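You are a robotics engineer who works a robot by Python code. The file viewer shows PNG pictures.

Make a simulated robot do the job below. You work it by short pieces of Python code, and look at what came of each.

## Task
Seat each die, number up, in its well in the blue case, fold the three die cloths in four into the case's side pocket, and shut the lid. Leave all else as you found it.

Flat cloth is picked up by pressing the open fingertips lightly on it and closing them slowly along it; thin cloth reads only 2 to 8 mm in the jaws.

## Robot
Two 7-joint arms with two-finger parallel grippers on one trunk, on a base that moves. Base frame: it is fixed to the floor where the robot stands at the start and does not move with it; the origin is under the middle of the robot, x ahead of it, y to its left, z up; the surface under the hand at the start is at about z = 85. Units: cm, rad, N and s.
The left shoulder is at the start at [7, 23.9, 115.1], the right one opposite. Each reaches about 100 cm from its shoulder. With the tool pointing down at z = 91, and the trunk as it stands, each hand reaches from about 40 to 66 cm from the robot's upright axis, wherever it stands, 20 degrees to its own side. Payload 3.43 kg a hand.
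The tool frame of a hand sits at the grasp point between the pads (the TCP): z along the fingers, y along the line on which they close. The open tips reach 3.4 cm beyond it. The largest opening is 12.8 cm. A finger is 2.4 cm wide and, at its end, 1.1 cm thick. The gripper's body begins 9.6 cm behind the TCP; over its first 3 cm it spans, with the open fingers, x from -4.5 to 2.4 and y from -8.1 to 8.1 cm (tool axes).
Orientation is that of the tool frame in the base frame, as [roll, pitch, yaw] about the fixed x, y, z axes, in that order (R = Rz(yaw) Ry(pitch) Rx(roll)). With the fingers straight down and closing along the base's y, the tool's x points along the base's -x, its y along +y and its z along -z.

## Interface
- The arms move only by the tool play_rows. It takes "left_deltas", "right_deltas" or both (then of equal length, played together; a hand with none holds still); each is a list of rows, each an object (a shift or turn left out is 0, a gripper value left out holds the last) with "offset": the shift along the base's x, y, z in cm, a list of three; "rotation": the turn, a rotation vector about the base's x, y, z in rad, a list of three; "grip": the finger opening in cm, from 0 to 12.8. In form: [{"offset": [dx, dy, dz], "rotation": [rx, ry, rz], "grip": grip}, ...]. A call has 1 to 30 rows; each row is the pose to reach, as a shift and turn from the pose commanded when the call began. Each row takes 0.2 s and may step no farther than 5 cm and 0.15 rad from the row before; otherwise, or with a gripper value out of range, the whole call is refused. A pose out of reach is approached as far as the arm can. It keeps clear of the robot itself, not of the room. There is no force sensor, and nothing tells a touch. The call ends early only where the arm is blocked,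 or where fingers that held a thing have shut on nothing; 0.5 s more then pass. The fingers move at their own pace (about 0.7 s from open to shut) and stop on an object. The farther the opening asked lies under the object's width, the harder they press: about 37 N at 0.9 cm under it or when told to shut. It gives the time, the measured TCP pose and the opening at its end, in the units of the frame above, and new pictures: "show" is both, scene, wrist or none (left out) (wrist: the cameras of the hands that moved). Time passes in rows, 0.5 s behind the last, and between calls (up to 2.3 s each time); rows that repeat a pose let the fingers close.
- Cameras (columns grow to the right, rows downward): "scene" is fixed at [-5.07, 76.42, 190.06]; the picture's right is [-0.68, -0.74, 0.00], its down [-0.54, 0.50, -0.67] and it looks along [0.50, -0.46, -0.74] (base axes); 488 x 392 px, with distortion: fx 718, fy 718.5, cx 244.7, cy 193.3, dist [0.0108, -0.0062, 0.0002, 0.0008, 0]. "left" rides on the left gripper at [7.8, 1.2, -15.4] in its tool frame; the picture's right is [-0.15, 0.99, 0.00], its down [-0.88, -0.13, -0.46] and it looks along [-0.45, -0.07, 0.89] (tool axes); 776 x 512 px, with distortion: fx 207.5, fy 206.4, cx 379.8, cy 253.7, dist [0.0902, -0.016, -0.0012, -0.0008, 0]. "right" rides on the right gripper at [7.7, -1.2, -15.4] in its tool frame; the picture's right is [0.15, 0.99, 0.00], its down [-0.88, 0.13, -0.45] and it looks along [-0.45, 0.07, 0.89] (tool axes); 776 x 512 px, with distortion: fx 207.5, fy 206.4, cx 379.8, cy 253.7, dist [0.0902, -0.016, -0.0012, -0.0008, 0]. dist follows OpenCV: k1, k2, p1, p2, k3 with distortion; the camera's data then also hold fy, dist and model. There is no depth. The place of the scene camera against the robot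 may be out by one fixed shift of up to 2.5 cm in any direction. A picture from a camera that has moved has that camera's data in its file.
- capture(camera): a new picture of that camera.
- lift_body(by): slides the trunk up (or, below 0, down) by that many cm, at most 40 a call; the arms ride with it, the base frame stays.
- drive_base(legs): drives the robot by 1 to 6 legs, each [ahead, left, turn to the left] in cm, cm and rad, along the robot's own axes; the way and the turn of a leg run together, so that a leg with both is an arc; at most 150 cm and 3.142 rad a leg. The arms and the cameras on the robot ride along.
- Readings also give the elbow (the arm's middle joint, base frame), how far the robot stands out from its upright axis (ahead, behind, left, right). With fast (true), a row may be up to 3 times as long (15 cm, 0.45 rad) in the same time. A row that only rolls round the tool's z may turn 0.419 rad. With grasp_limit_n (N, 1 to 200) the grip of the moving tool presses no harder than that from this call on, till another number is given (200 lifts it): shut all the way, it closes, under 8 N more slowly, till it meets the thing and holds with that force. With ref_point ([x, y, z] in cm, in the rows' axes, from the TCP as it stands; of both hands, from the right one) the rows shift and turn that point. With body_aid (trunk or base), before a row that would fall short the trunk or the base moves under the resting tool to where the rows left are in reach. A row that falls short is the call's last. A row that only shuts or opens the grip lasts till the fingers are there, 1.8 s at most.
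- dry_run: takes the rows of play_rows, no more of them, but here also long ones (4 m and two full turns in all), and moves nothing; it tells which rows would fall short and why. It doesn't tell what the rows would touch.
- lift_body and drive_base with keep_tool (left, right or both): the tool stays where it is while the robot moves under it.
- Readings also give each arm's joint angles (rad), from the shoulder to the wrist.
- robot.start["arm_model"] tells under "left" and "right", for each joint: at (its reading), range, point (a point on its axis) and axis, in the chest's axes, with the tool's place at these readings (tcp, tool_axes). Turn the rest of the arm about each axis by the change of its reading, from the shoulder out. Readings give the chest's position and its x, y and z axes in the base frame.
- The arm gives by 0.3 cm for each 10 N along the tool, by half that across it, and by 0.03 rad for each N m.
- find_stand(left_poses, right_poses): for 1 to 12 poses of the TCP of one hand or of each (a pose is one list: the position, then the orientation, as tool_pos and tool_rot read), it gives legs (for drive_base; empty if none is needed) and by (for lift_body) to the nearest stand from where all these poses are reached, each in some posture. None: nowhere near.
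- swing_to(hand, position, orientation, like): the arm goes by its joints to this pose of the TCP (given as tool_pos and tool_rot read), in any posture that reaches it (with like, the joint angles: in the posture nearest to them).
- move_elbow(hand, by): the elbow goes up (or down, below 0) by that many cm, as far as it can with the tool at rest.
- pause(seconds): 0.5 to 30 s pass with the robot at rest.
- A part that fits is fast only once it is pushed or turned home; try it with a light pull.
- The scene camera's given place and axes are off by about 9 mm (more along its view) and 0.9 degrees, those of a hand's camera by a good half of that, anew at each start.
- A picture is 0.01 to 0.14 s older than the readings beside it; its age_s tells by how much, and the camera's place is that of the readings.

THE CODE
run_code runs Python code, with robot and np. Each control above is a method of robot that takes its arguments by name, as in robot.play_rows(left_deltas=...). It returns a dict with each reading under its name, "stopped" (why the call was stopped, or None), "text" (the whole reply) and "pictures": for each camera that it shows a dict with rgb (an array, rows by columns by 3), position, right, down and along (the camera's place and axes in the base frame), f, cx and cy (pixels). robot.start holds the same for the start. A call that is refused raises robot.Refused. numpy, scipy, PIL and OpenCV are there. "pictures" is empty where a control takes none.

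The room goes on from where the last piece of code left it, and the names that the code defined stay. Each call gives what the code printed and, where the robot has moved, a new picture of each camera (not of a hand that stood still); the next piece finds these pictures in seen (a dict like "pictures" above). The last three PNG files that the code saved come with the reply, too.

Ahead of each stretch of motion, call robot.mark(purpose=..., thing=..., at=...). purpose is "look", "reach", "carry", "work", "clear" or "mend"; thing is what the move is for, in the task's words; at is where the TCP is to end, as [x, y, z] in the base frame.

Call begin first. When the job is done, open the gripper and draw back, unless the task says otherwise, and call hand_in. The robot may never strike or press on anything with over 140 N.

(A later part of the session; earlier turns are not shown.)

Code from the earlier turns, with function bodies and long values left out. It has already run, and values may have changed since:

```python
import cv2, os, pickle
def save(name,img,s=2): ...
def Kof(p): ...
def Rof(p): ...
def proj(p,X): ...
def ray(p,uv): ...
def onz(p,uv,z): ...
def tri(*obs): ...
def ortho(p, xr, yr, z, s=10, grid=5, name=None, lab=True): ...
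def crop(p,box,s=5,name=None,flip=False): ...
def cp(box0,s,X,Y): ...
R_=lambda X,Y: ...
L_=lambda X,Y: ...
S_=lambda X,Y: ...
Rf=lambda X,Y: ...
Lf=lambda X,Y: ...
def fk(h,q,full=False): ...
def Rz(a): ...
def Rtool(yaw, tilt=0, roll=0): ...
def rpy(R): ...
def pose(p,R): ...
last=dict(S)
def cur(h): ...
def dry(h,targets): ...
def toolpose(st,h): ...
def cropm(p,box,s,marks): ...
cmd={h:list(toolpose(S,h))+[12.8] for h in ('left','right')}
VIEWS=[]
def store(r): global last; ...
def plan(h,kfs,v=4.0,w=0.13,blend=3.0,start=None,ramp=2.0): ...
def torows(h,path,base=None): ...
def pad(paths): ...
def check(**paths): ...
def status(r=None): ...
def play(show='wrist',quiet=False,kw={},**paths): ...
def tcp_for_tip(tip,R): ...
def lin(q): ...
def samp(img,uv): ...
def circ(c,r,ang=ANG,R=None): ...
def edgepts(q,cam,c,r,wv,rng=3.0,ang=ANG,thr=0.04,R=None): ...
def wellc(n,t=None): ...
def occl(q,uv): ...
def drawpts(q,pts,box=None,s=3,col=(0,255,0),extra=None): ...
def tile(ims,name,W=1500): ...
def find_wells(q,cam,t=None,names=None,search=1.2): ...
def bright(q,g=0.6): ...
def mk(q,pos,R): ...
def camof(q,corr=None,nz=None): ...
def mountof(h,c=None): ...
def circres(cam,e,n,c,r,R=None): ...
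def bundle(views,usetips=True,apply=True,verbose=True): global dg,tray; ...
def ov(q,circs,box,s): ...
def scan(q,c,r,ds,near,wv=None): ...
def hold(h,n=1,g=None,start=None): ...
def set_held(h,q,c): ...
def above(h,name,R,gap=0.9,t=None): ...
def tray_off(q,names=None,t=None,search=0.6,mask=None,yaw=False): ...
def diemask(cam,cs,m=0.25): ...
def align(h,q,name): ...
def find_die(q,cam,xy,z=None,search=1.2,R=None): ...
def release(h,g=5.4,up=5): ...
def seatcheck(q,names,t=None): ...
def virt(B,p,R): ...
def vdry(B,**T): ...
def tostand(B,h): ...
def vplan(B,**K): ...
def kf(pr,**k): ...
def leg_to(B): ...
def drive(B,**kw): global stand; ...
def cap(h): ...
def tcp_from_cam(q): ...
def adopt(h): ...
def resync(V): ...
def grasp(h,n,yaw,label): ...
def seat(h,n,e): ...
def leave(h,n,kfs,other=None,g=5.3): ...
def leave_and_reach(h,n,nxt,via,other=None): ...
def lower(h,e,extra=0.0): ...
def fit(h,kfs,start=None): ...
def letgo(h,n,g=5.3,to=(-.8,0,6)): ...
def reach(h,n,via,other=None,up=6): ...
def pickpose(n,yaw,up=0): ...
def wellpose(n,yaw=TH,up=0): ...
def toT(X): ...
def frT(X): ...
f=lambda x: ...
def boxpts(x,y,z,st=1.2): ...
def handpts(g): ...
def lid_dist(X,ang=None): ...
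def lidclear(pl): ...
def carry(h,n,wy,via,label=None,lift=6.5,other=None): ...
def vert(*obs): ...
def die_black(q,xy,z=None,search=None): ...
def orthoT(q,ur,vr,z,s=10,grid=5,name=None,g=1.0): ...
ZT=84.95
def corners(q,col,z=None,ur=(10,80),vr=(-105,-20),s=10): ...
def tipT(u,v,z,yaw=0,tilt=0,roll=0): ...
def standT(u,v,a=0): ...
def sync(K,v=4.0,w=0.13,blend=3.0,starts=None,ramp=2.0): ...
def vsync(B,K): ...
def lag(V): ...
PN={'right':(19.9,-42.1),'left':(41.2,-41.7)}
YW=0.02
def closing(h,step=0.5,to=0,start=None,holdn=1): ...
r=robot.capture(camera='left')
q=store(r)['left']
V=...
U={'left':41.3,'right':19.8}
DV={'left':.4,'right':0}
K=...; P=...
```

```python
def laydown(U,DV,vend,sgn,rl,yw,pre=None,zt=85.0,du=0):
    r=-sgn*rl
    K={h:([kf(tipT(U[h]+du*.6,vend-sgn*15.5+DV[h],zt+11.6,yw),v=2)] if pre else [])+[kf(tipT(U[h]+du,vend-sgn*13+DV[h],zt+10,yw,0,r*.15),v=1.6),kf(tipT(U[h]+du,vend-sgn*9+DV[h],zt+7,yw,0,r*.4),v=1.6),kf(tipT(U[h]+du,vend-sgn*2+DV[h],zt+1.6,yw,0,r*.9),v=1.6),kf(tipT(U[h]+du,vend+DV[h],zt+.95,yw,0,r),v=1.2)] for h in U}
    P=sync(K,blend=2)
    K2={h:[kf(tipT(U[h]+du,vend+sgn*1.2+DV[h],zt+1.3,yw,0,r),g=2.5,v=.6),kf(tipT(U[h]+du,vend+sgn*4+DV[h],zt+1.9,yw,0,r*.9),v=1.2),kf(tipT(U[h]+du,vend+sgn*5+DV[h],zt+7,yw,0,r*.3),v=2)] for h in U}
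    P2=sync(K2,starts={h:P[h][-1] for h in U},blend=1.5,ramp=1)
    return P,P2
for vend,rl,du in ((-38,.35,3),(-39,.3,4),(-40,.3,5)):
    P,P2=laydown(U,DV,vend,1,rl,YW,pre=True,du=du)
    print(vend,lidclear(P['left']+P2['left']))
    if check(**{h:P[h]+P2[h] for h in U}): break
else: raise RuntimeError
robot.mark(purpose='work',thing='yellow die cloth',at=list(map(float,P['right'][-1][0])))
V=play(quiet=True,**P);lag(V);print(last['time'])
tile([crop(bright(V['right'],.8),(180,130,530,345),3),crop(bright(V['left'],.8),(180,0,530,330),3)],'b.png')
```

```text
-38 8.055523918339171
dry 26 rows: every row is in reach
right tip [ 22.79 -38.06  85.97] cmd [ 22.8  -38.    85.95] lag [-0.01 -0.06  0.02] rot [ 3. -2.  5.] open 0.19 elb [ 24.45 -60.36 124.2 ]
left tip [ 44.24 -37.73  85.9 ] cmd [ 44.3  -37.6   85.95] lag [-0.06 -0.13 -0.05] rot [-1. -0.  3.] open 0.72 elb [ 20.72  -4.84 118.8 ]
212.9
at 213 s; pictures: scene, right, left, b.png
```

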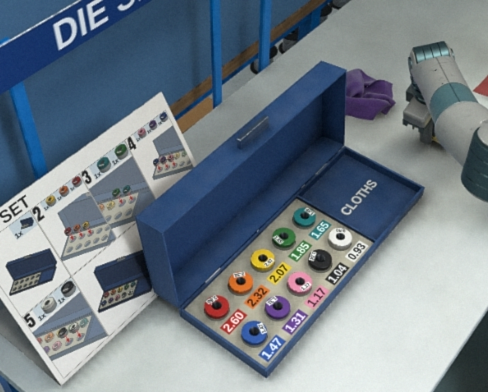

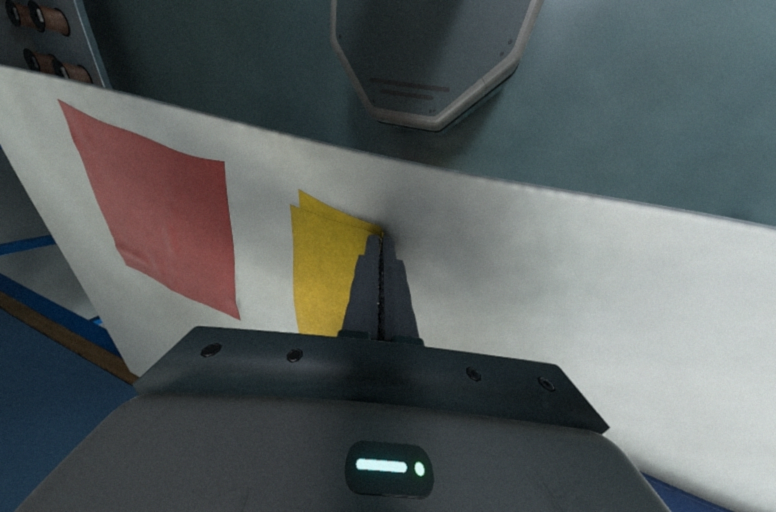

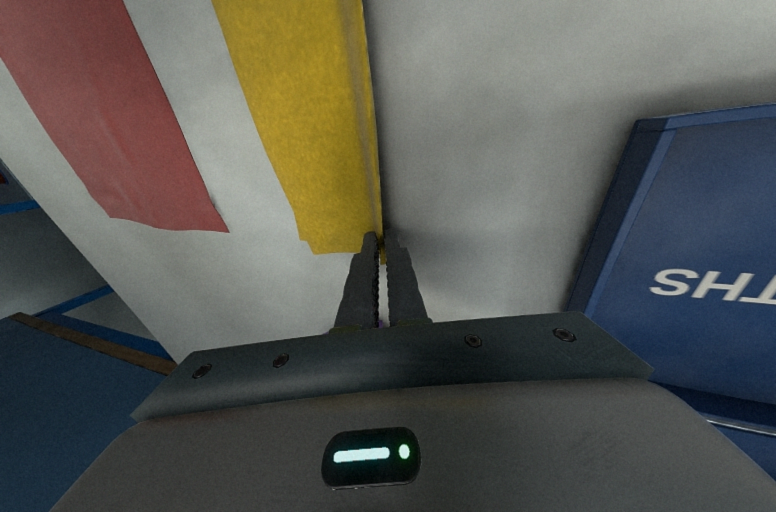

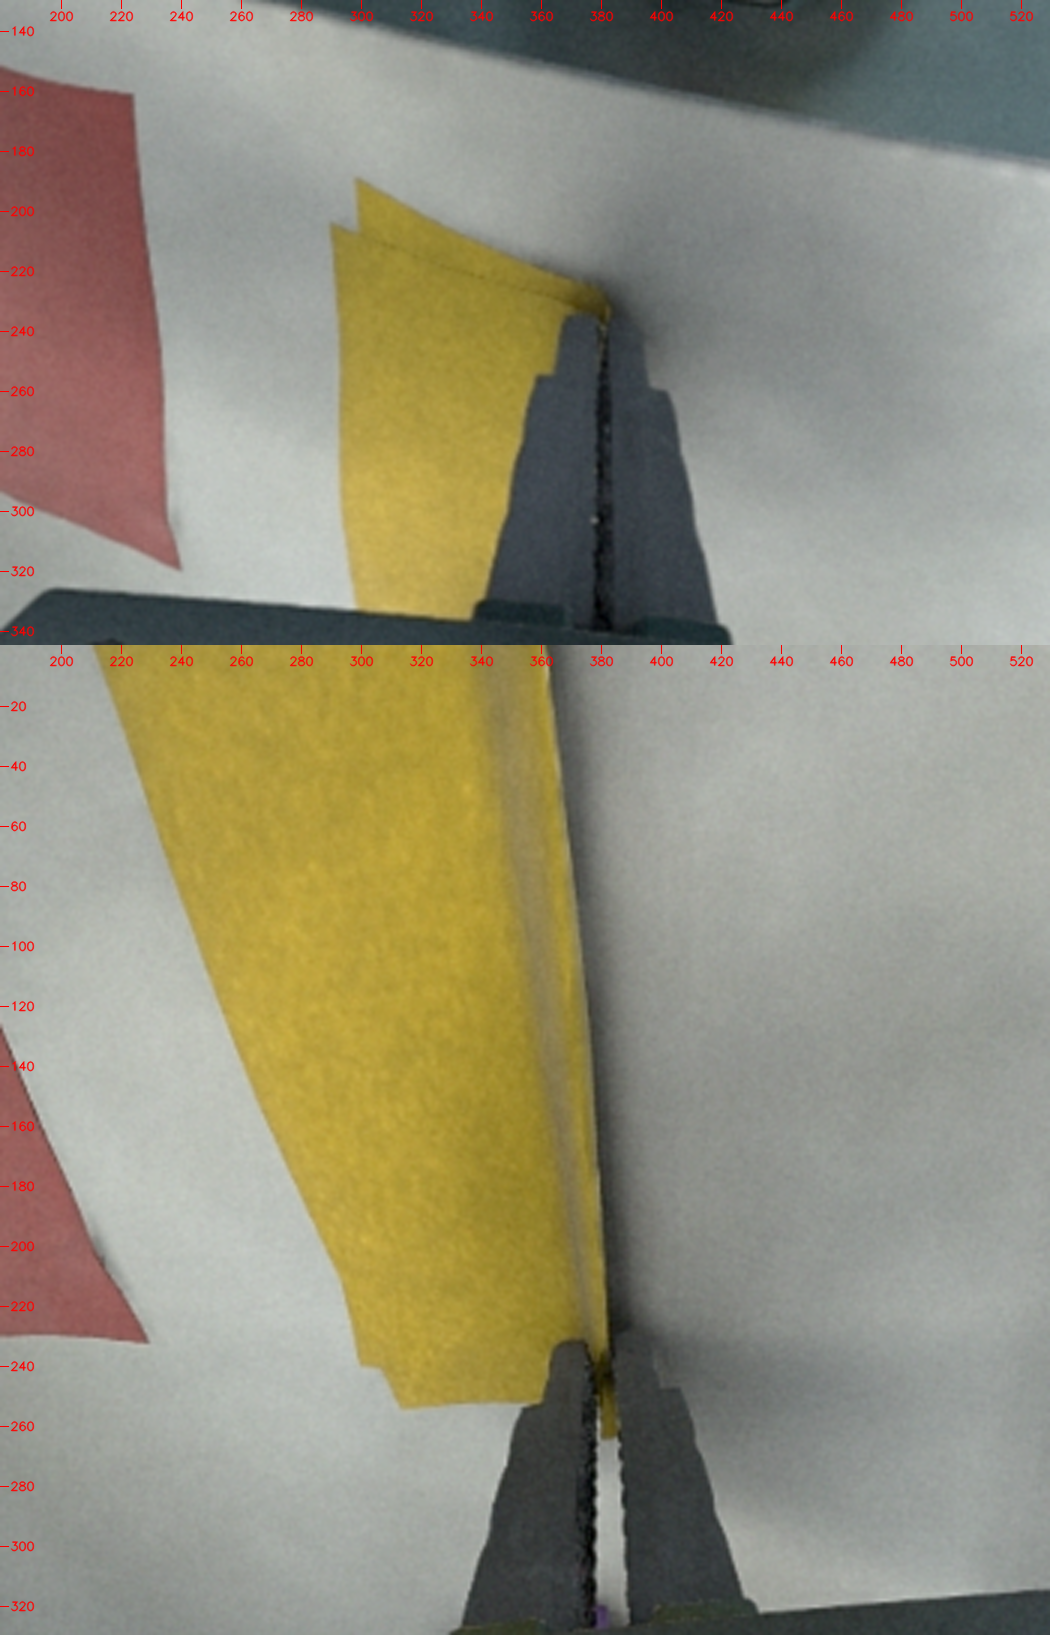

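```python
Kl=[kf(tipT(44.3,-36.4,86.3,YW,0,-.35),g=2.5,v=.6),kf(tipT(44.3,-33.6,86.9,YW,0,-.32),v=1.2),kf(tipT(44.3,-32.6,92,YW,0,-.15),v=2),kf(tipT(43,-34,96,.5),g=4),kf(tipT(33.5,-41.5,95,np.pi/2),g=5.5)]
Kr=[kf(tipT(22.8,-36.8,86.3,YW,0,-.35),g=2.5,v=.6),kf(tipT(22.8,-34,86.9,YW,0,-.32),v=1.2),kf(tipT(22.8,-33.5,92,YW,0,-.15),v=2),kf(tipT(21,-52,97,0),g=4),kf(tipT(22,-69,98,0),g=5)]
P=sync({'left':Kl,'right':Kr},blend=1.5,ramp=1.5,w=.14)
if check(**P):
    robot.mark(purpose='clear',thing='yellow die cloth',at=list(map(float,P['left'][-1][0])))
    V=play(quiet=True,**P);lag(V);print(last['time'])
    tile([orthoT(V['left'],(16,52),(-58,-26),ZT+.2,22,2),orthoT(V['right'],(16,52),(-58,-26),ZT+.2,22,2)],'a.png')
```

```text
dry 21 rows: every row is in reach
right tip [ 21.92 -69.1   98.06] cmd [ 22. -69.  98.] lag [-0.08 -0.1   0.06] rot [-2. -3.  2.] open 4.8 elb [  22.98 -102.39  120.4 ]
left tip [ 33.27 -41.83  95.05] cmd [ 33.5 -41.5  95. ] lag [-0.23 -0.33  0.05] rot [ 2.  4. -5.] open 5.57 elb [ 20.97 -12.15 133.3 ]
218.4
at 218 s; pictures: scene, right, left, a.png
```

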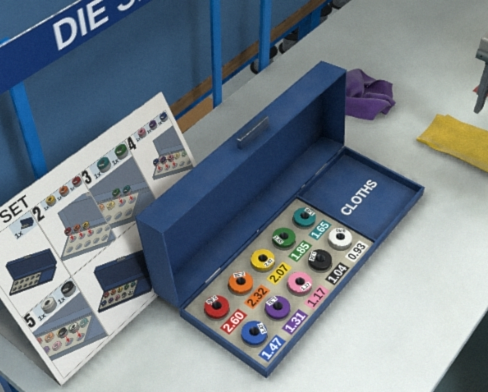

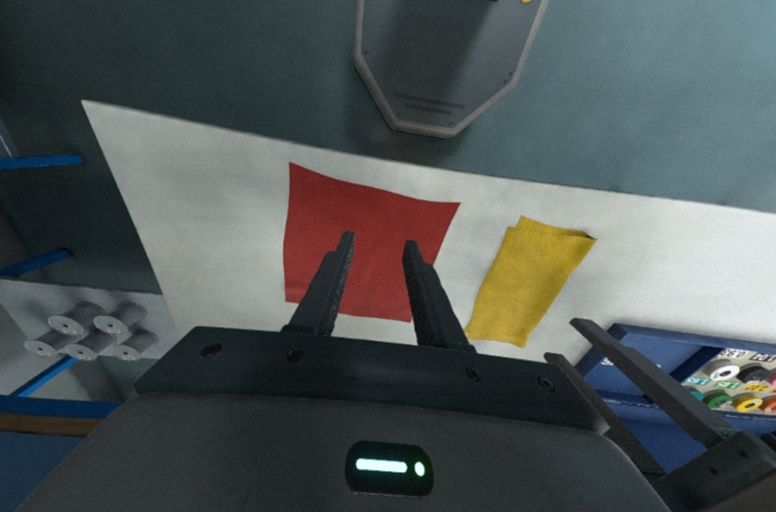

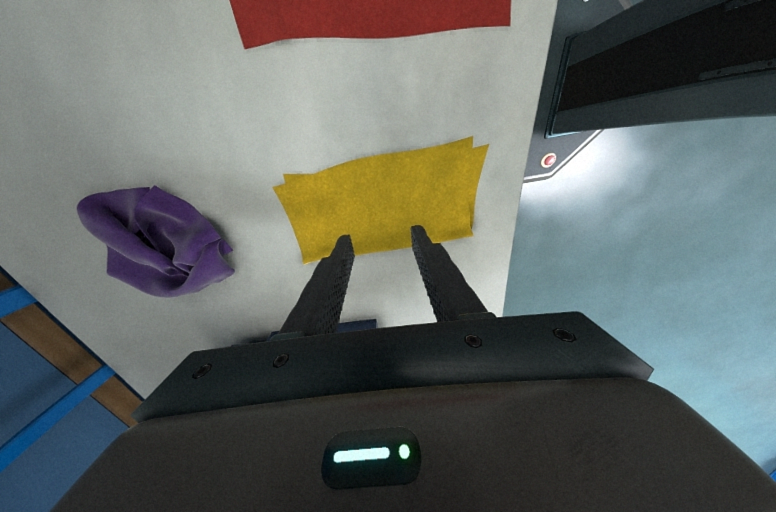

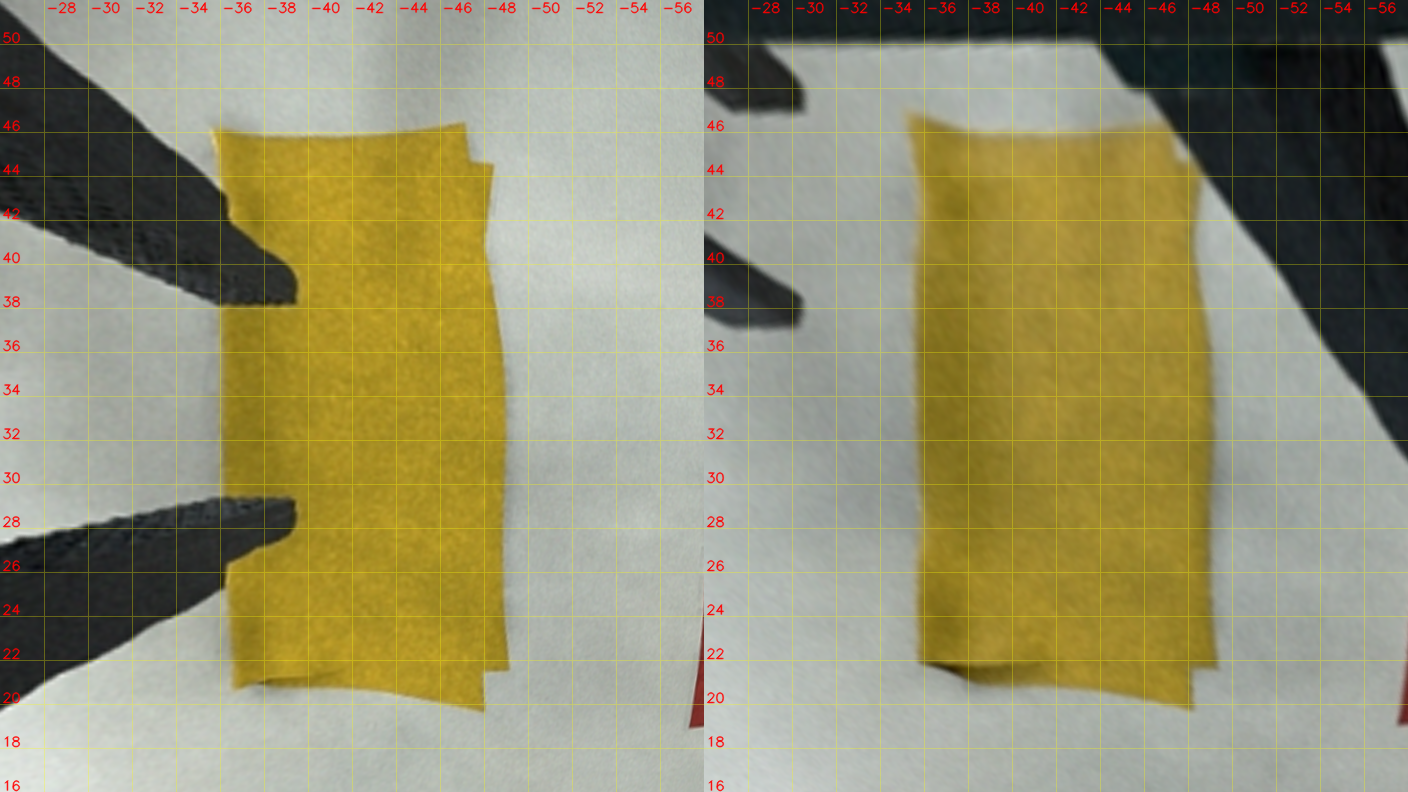

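```python
def closing(h,step=0.5,to=0,start=None,holdn=1,drift=0.04):
    p,R,g=start if start is not None else cmd[h];n=int(np.ceil((g-to)/step))
    gs=list(np.linspace(g,to,n+1)[1:])+[to]*holdn
    return [(p+R[:,0]*drift*(min(i,n-1)+1),R.copy(),float(x)) for i,x in enumerate(gs)]
c=(33.4,-41.8)
pl=plan('left',[kf(tipT(*c,88,np.pi/2),g=5.5),kf(tipT(*c,86.0,np.pi/2),v=1.5,b=0),kf(tipT(*c,85.0,np.pi/2),v=.4)])
robot.mark(purpose='reach',thing='yellow die cloth',at=list(map(float,pl[-1][0])))
V=play(quiet=True,left=pl);lag(V);print(last['time'])
robot.mark(purpose='work',thing='yellow die cloth',at=list(map(float,pl[-1][0])))
V=play(quiet=True,left=closing('left',.55));lag(V);print(last['time'])
qr=cap('right')
tile([crop(bright(V['left'],.8),(230,120,530,330),4),crop(bright(qr,.8),(440,200,640,350),4),orthoT(V['left'],(16,52),(-58,-26),ZT+.2,18,2)],'a.png')
```

```text
left tip [ 33.16 -42.11  85.15] cmd [ 33.4 -41.8  85. ] lag [-0.24 -0.31  0.15] rot [ 2.  3. -5.] open 5.57 elb [ 23.99 -13.6  128.2 ]
220.2
left tip [ 33.16 -42.5   85.18] cmd [ 33.4 -42.2  85. ] lag [-0.24 -0.3   0.18] rot [3. 0. 3.] open 0.77 elb [ 24.14 -13.93 128.2 ]
228.9
at 229 s; pictures: scene, left, a.png
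```

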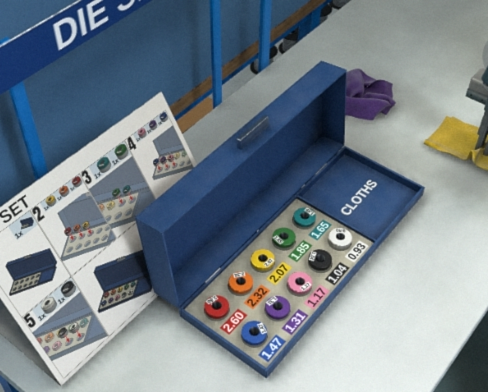

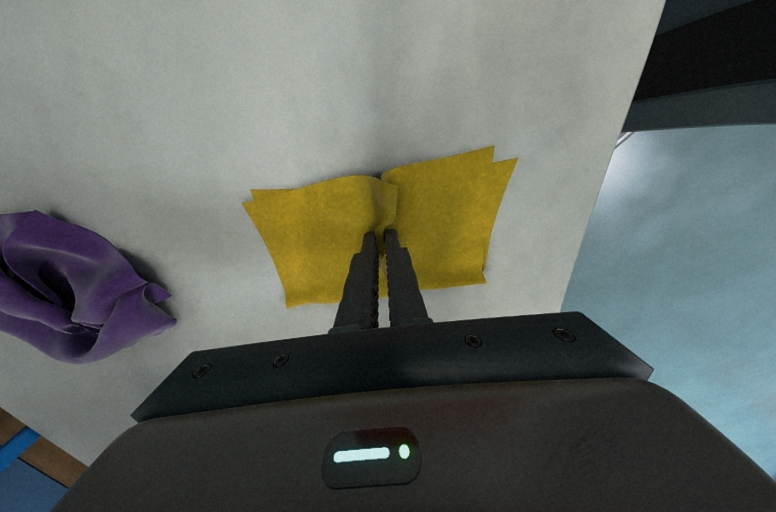

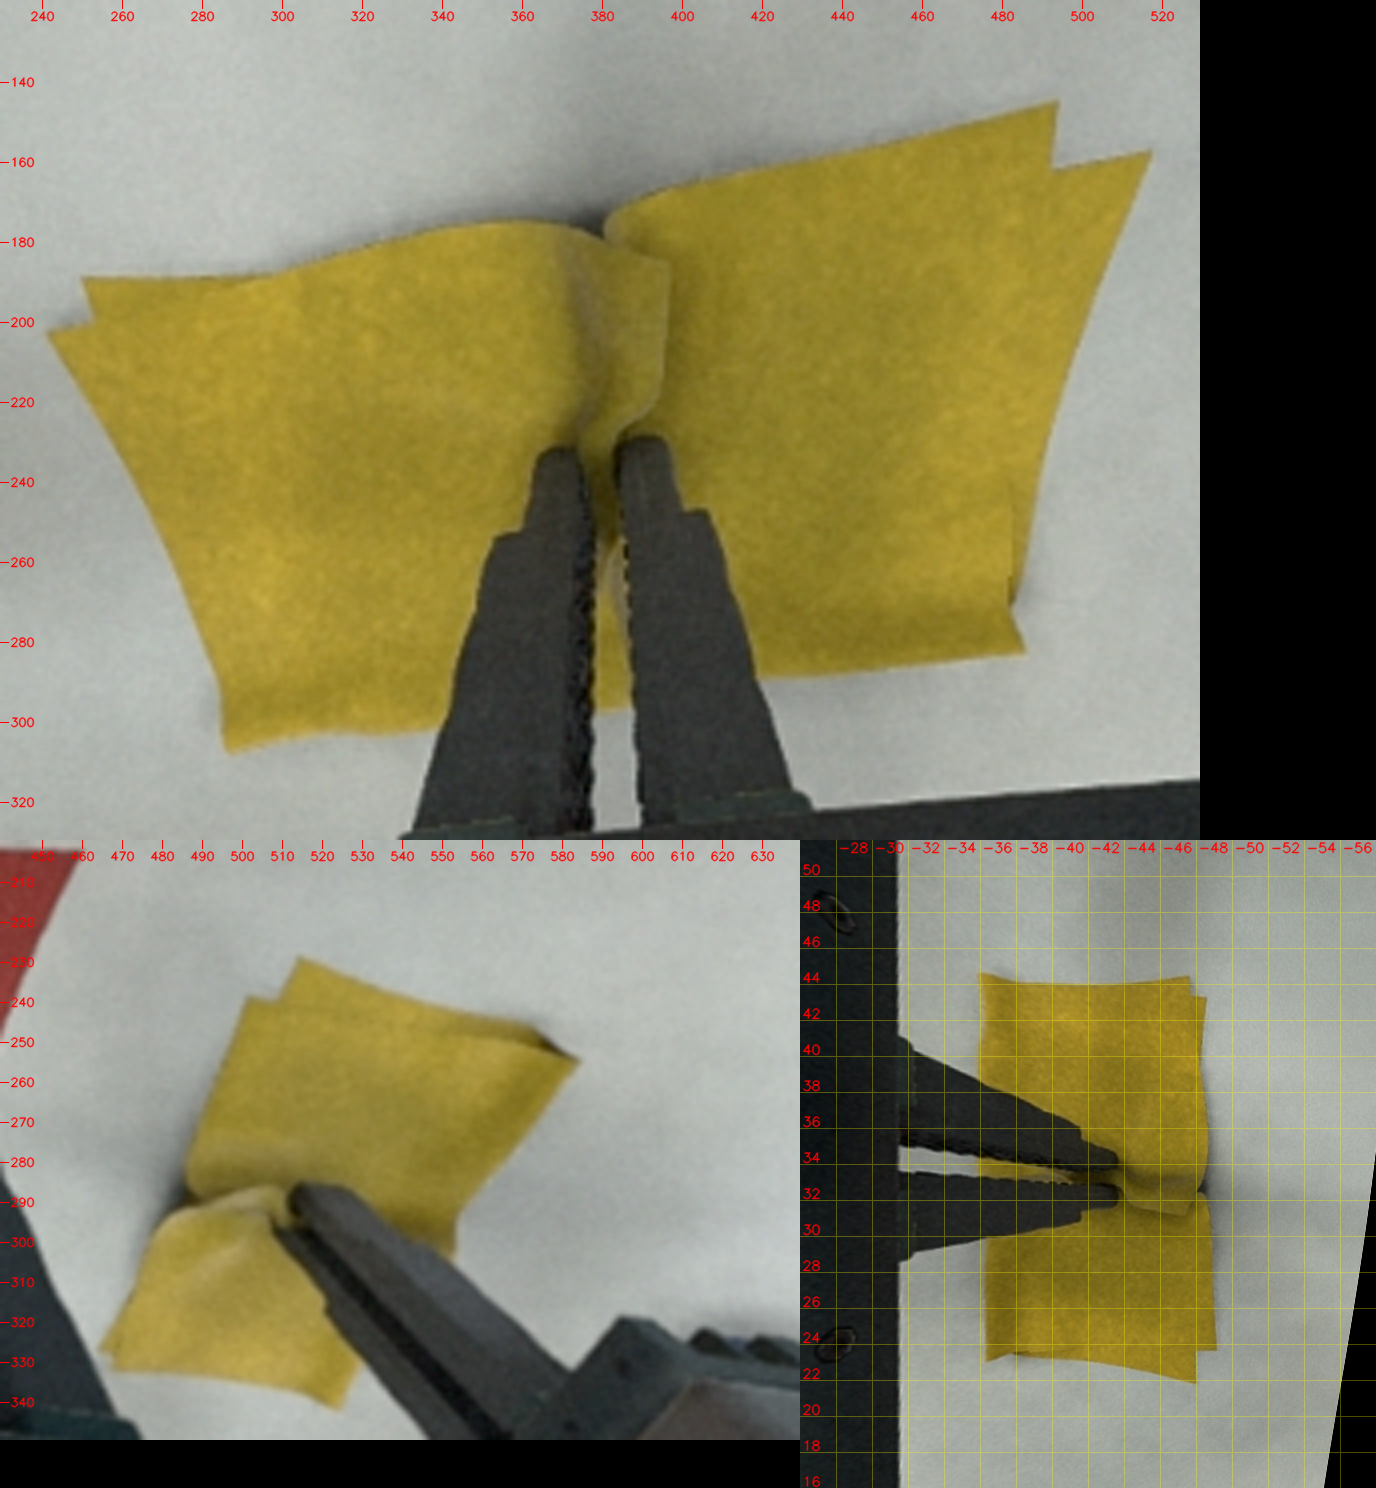

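```python
def pocket_path(h,zf,vend=-10.5,u=46.6,yw=0.0,rl=.35,start=None,L=10.4):
    r=-rl;zw=max(87.5,zf)
    A=plan(h,[kf(tipT(u,vend-13,zf+L+.3,yw,0,r*.15),v=1.6),kf(tipT(u,vend-9,zf+7.5,yw,0,r*.4),v=1.6),kf(tipT(u,vend-2,zf+1.7,yw,0,r*.9),v=1.6),kf(tipT(u,vend,zf+1.0,yw,0,r),v=1.2)],blend=2,start=start)
    B_=plan(h,[kf(tipT(u,vend+.9,zf+1.3,yw,0,r),g=2.3,v=.6),kf(tipT(u,vend+3.4,zf+3.2,yw,0,r),v=1.2),kf(tipT(u-1,vend+3.5,zf+9,yw,0,r*.3),v=2)],blend=1.2,ramp=1,start=A[-1])
    return A,B_
for yw in (0,0.1,0.2):
    pl=plan('left',[kf(tipT(33.4,-42.2,88,np.pi/2),v=1.5),kf(tipT(35,-41,98,np.pi/2-.1),v=2.2),kf(tipT(46.6,-27.5,98,yw),v=2.5)],w=.12)
    A,B_=pocket_path('left',85.5,yw=yw,start=pl[-1]);print(yw,lidclear(pl+A+B_))
    if check(left=pl+A+B_): break
else: raise RuntimeError
robot.mark(purpose='carry',thing='yellow die cloth',at=list(map(float,A[-1][0])))
V=play(quiet=True,left=pl);lag(V);print(last['time'],last['left_joint angles'])
qr=cap('right');qs=cap('scene')
tile([crop(bright(V['left'],.8),(280,120,480,300),4),crop(qs,(340,30,488,230),4),crop(bright(qr,.8),(480,280,776,512),3)],'a.png')
```

```text
0 5.526203860871532
dry 47 rows: every row is in reach
left tip [ 46.53 -27.54  97.99] cmd [ 46.6 -27.5  98. ] lag [-0.07 -0.04 -0.01] rot [ 2.  1. -1.] open 0.22 elb [ 19.79  -6.32 127.3 ]
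233.7 [1.962, 0.702, -1.932, 1.539, -1.276, 1.482, -2.368]
at 234 s; pictures: scene, left, a.png
```

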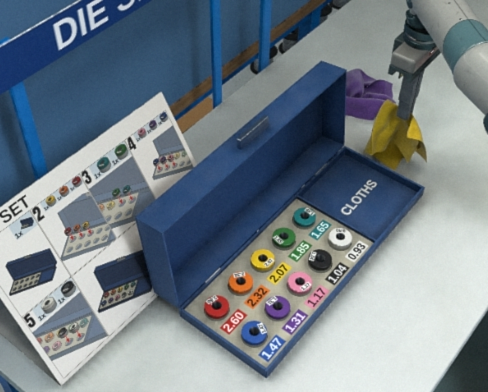

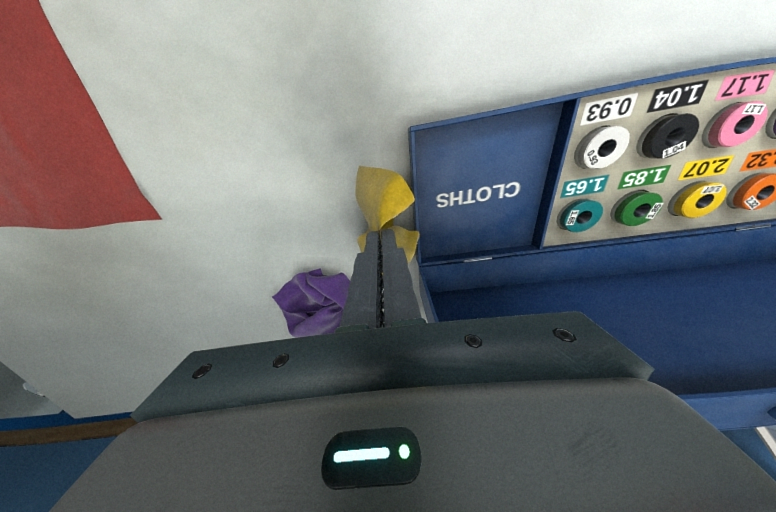

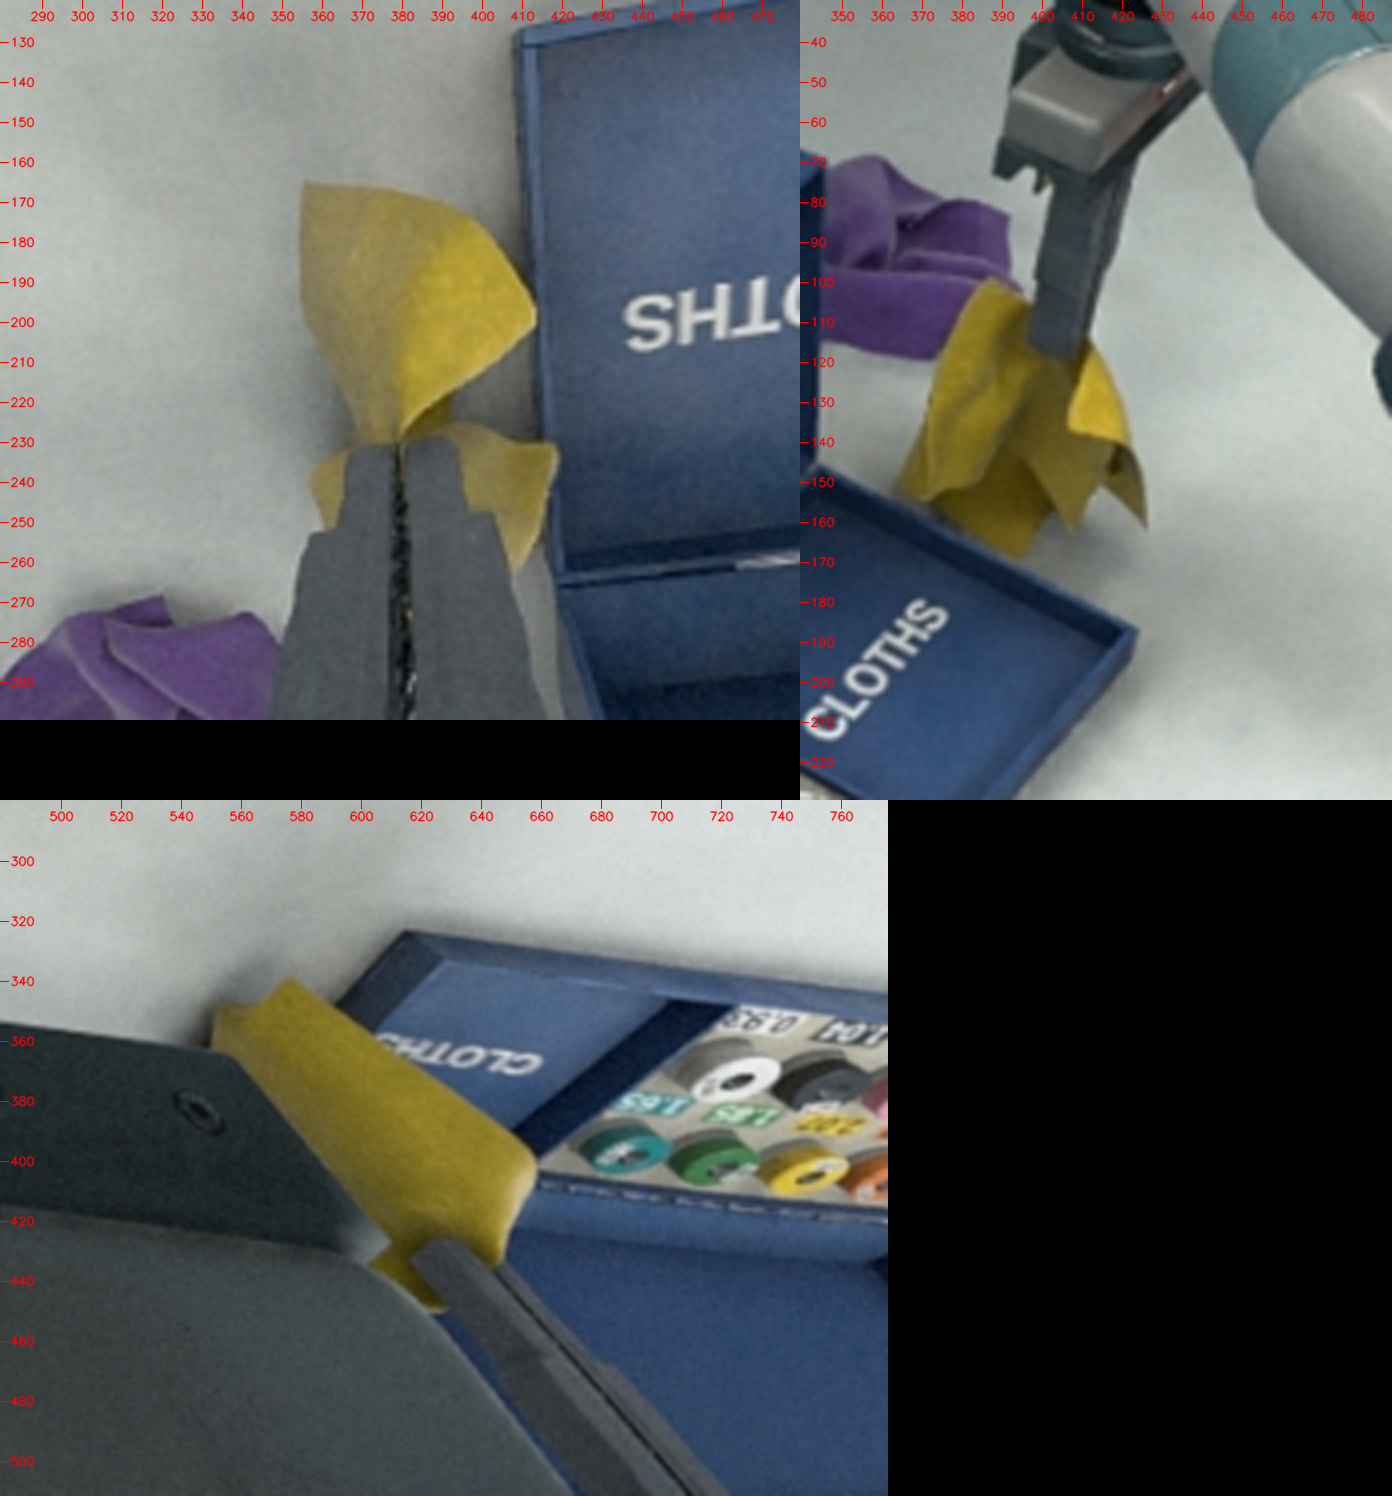

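```python
u=46.4;zf=85.5;r=.35
A=plan('left',[kf(tipT(u,-22,100.6,0),v=3),kf(tipT(u,-3,100.3,0),v=3,b=2),kf(tipT(u,-6.5,96.8,0,0,r*.15),v=1.4),kf(tipT(u,-9.5,93,0,0,r*.4),v=1.4),kf(tipT(u,-15.6,zf+1.8,0,0,r*.9),v=1.4),kf(tipT(u,-17.4,zf+1.0,0,0,r),v=1.0)],blend=2)
print(lidclear(A))
if check(left=A):
    robot.mark(purpose='carry',thing='yellow die cloth',at=list(map(float,A[-1][0])))
    V=play(quiet=True,left=A);lag(V);print(last['time'])
    qr=cap('right');qs=cap('scene')
    tile([crop(bright(V['left'],.8),(320,130,540,330),4),crop(qs,(300,100,440,260),5),crop(bright(qr,.8),(540,280,776,450),4)],'a.png',1700)
```

```text
6.045363350492546
dry 26 rows: every row is in reach
left tip [ 46.3  -17.48  86.63] cmd [ 46.4 -17.4  86.5] lag [-0.1  -0.08  0.13] rot [3. 1. 3.] open 0.22 elb [ 21.19  -6.43 123.  ]
240.2
at 240 s; pictures: scene, left, a.png
```

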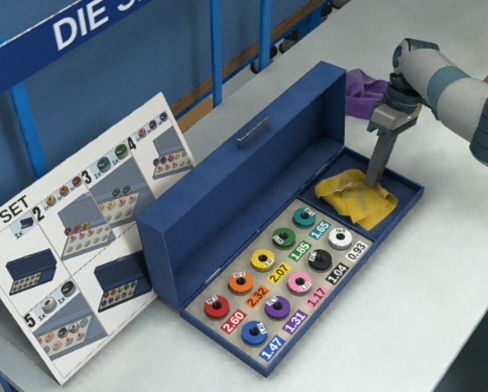

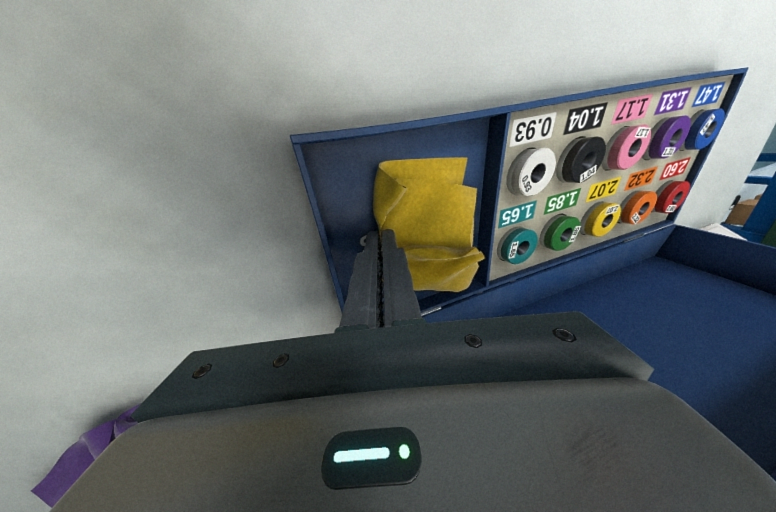

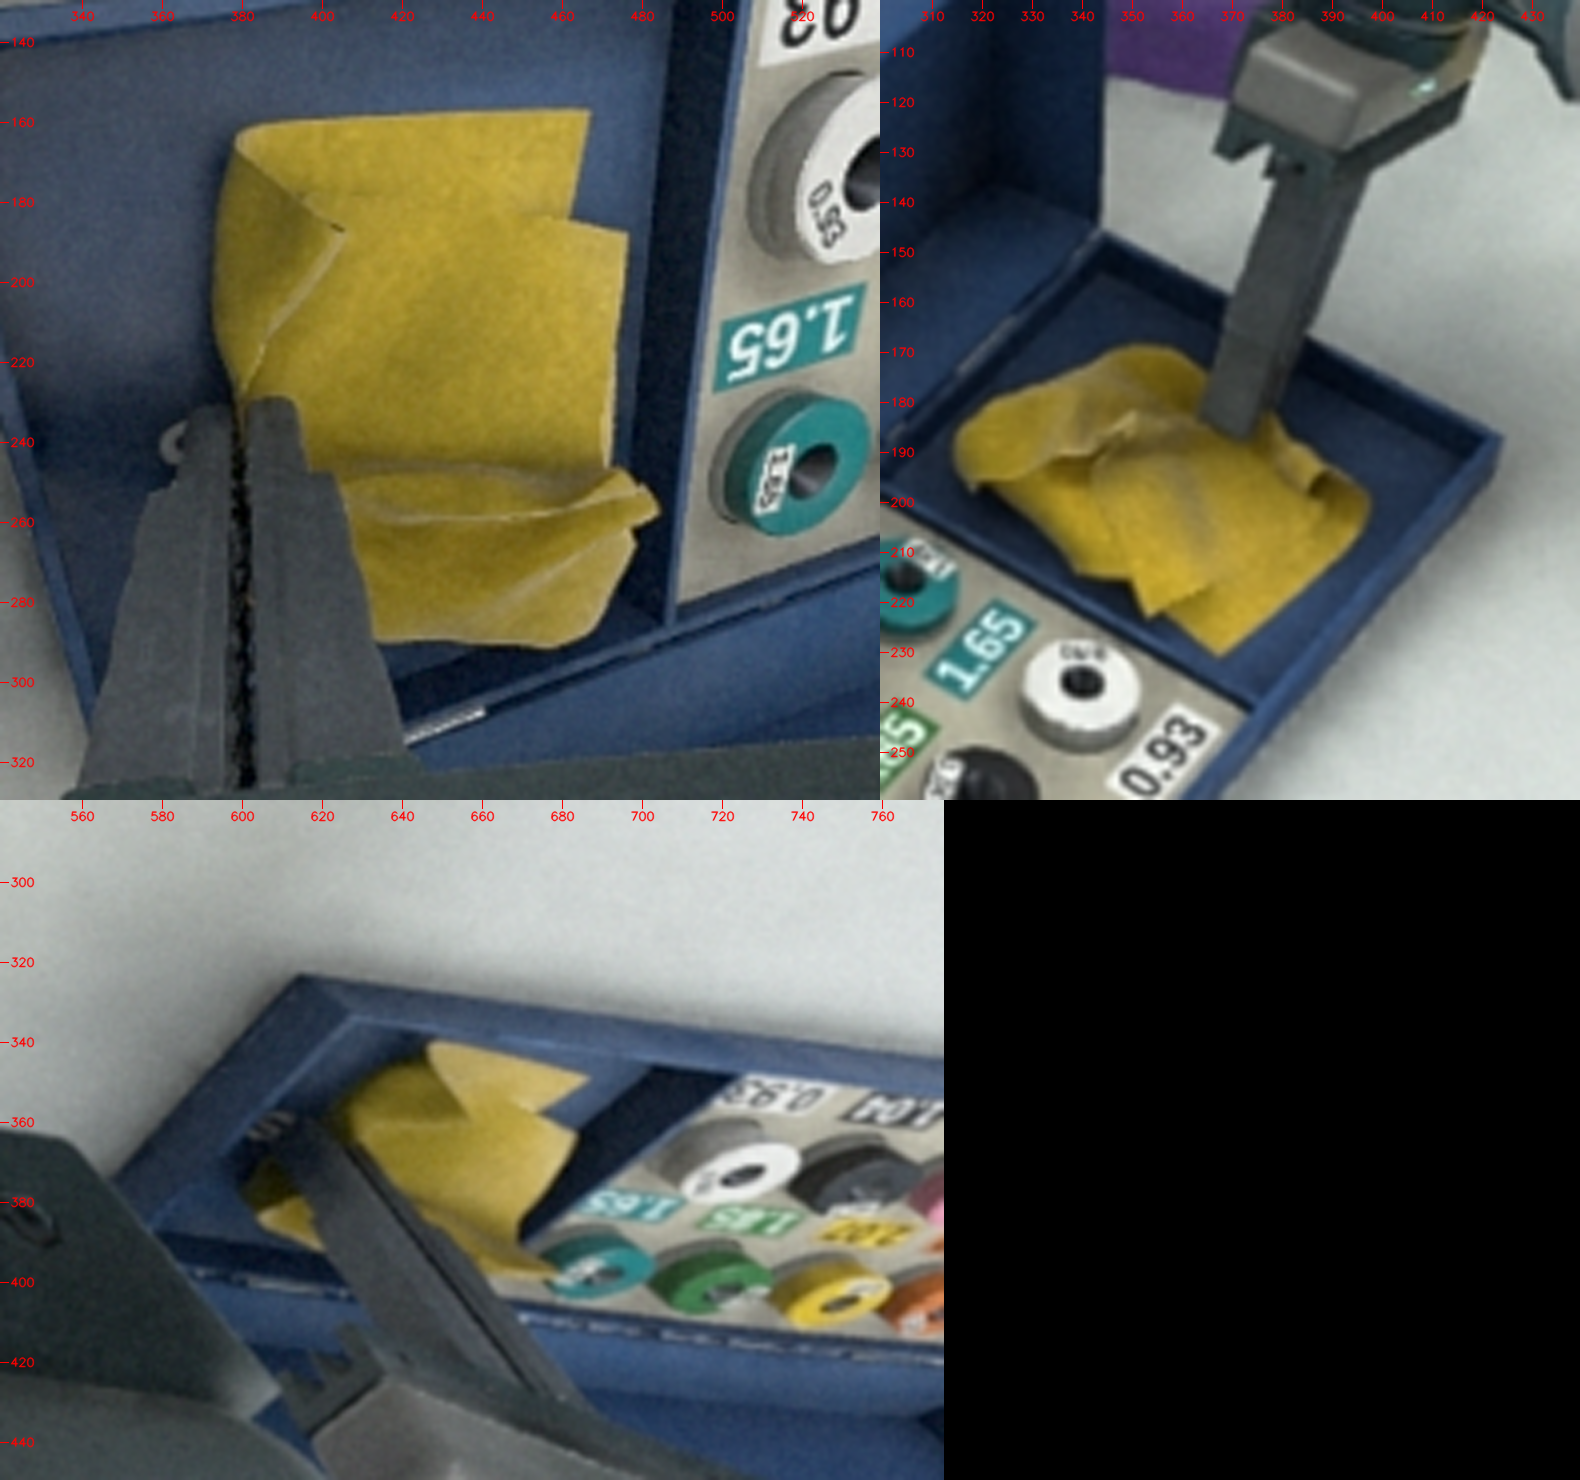

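```python
B_=plan('left',[kf(tipT(u,-18.3,zf+1.35,0,0,r),g=2.3,v=.6),kf(tipT(u,-20.8,zf+3.6,0,0,r),v=1.2),kf(tipT(u+1,-21.5,zf+11,0,0,r*.3),v=2,g=4)],blend=1.2,ramp=1)
print(lidclear(B_))
if check(left=B_):
    robot.mark(purpose='clear',thing='yellow die cloth',at=list(map(float,B_[-1][0])))
    V=play(quiet=True,left=B_);lag(V);print(last['time'])
    qr=cap('right');qs=cap('scene')
    tile([orthoT(V['left'],(36,57),(-24,-3),86,34,2,g=.8),crop(qs,(300,130,430,260),6),crop(bright(qr,.8),(560,310,720,420),5),crop(bright(V['left'],.8),(350,120,530,290),4)],'a.png',1600)
```

```text
6.0615016824157735
dry 10 rows: every row is in reach
left tip [ 47.33 -21.57  96.53] cmd [ 47.4 -21.5  96.5] lag [-0.07 -0.07  0.03] rot [3. 1. 1.] open 4.1 elb [ 19.25  -5.23 126.4 ]
242.9
at 243 s; pictures: scene, left, a.png
```

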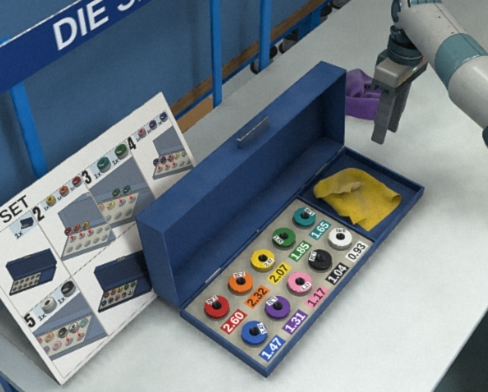

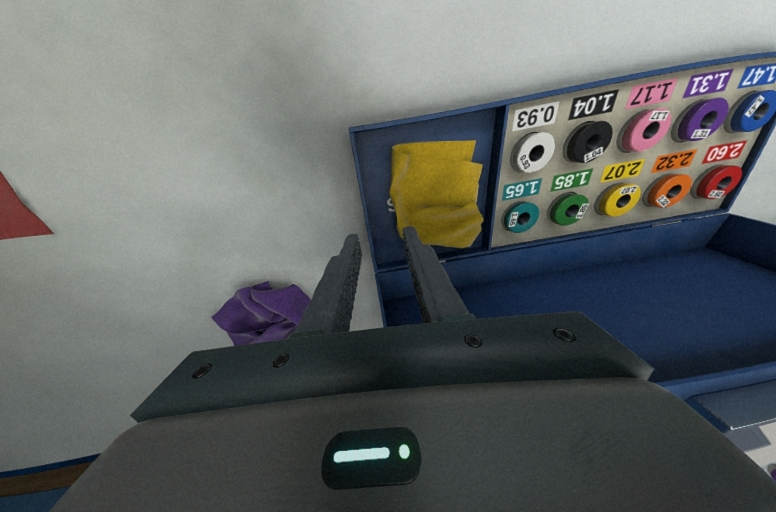

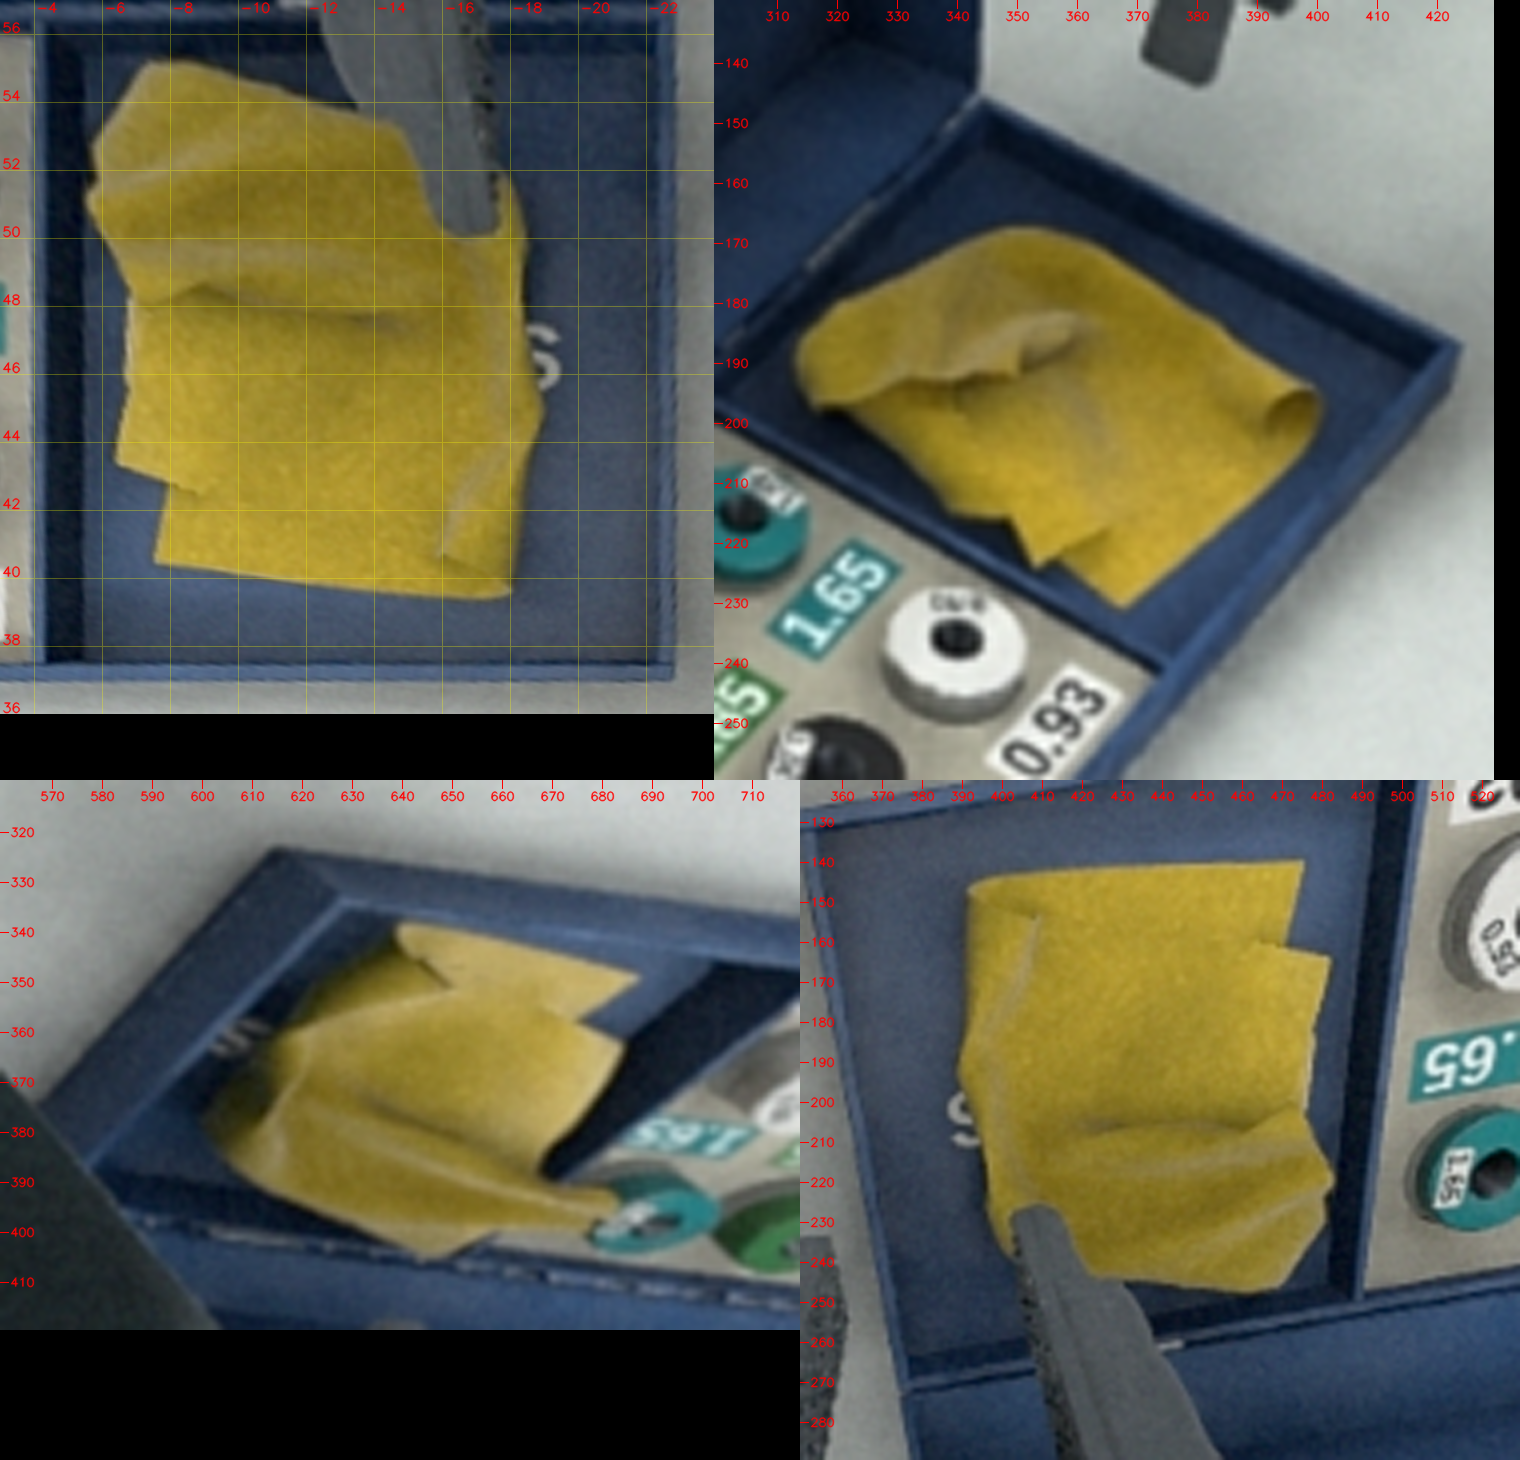

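```python
qsh=[q for q in VIEWS if q['h']=='scene'][-3]
cs=camof(qsh)
mk_=[proj(cs,frT(x)) for x in [(46.5,-27.5,98),(52.8,-27.5,100.3),(40.2,-27.5,100.3),(52.8,-27.5,87.8),(40.2,-27.5,87.8)]]
qL=V['left']
def enh(q,box,s,g=1.0,k=2.5):
    im=crop(q,box,s).astype(np.float32);bl=cv2.GaussianBlur(im,(0,0),s*4)
    return np.clip(255*(np.clip(im+k*(cv2.GaussianBlur(im,(0,0),s*.5)-bl)*.6,0,255)/255)**g,0,255).astype(np.uint8)
tile([cropm(qsh,(350,85,440,180),8,mk_),enh(qL,(380,130,495,255),6),enh(qs,(305,155,410,240),7)],'a.png',1500)
def vpair(B,K,st):
    P=sync(K,starts=st)
    return check(**{h:[virt(B,p,R)+(g,) for p,R,g in pl] for h,pl in P.items()})
Bn=np.array(last['robot x, y, heading'])
for sp,tn,tf in ((9,.2,-.1),(9,.3,-.1),(9,.35,-.15),(9,.45,-.15),(9,.55,-.15),(9,.65,-.15)):
    K={'left':[kf(tipT(44,-40,97,0,tf)),kf(tipT(40,-50,86,0,tf))],'right':[kf(tipT(30,-65,97,0,tn)),kf(tipT(40-sp,-50,86,0,tn))]}
    print(sp,tn,tf,end=' ');check(**sync(K))
```

```text
9 0.2 -0.1 dry 12 rows: every row is in reach
9 0.3 -0.1 dry 12 rows: every row is in reach
9 0.35 -0.15 dry 12 rows: every row is in reach
9 0.45 -0.15 dry 12 rows: every row is in reach
9 0.55 -0.15 dry 12 rows: every row is in reach
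9 0.65 -0.15 dry 12 rows: right hand would fall short: row 6 (row 6: joint 4 at its end (1 is at the shoulder); short by 0.6 cm and 0.052 rad; another posture of the arm reaches the last pose; with body_aid the robot looks for a place from which the rows are in reach)
at 243 s; pictures: scene, a.png
```

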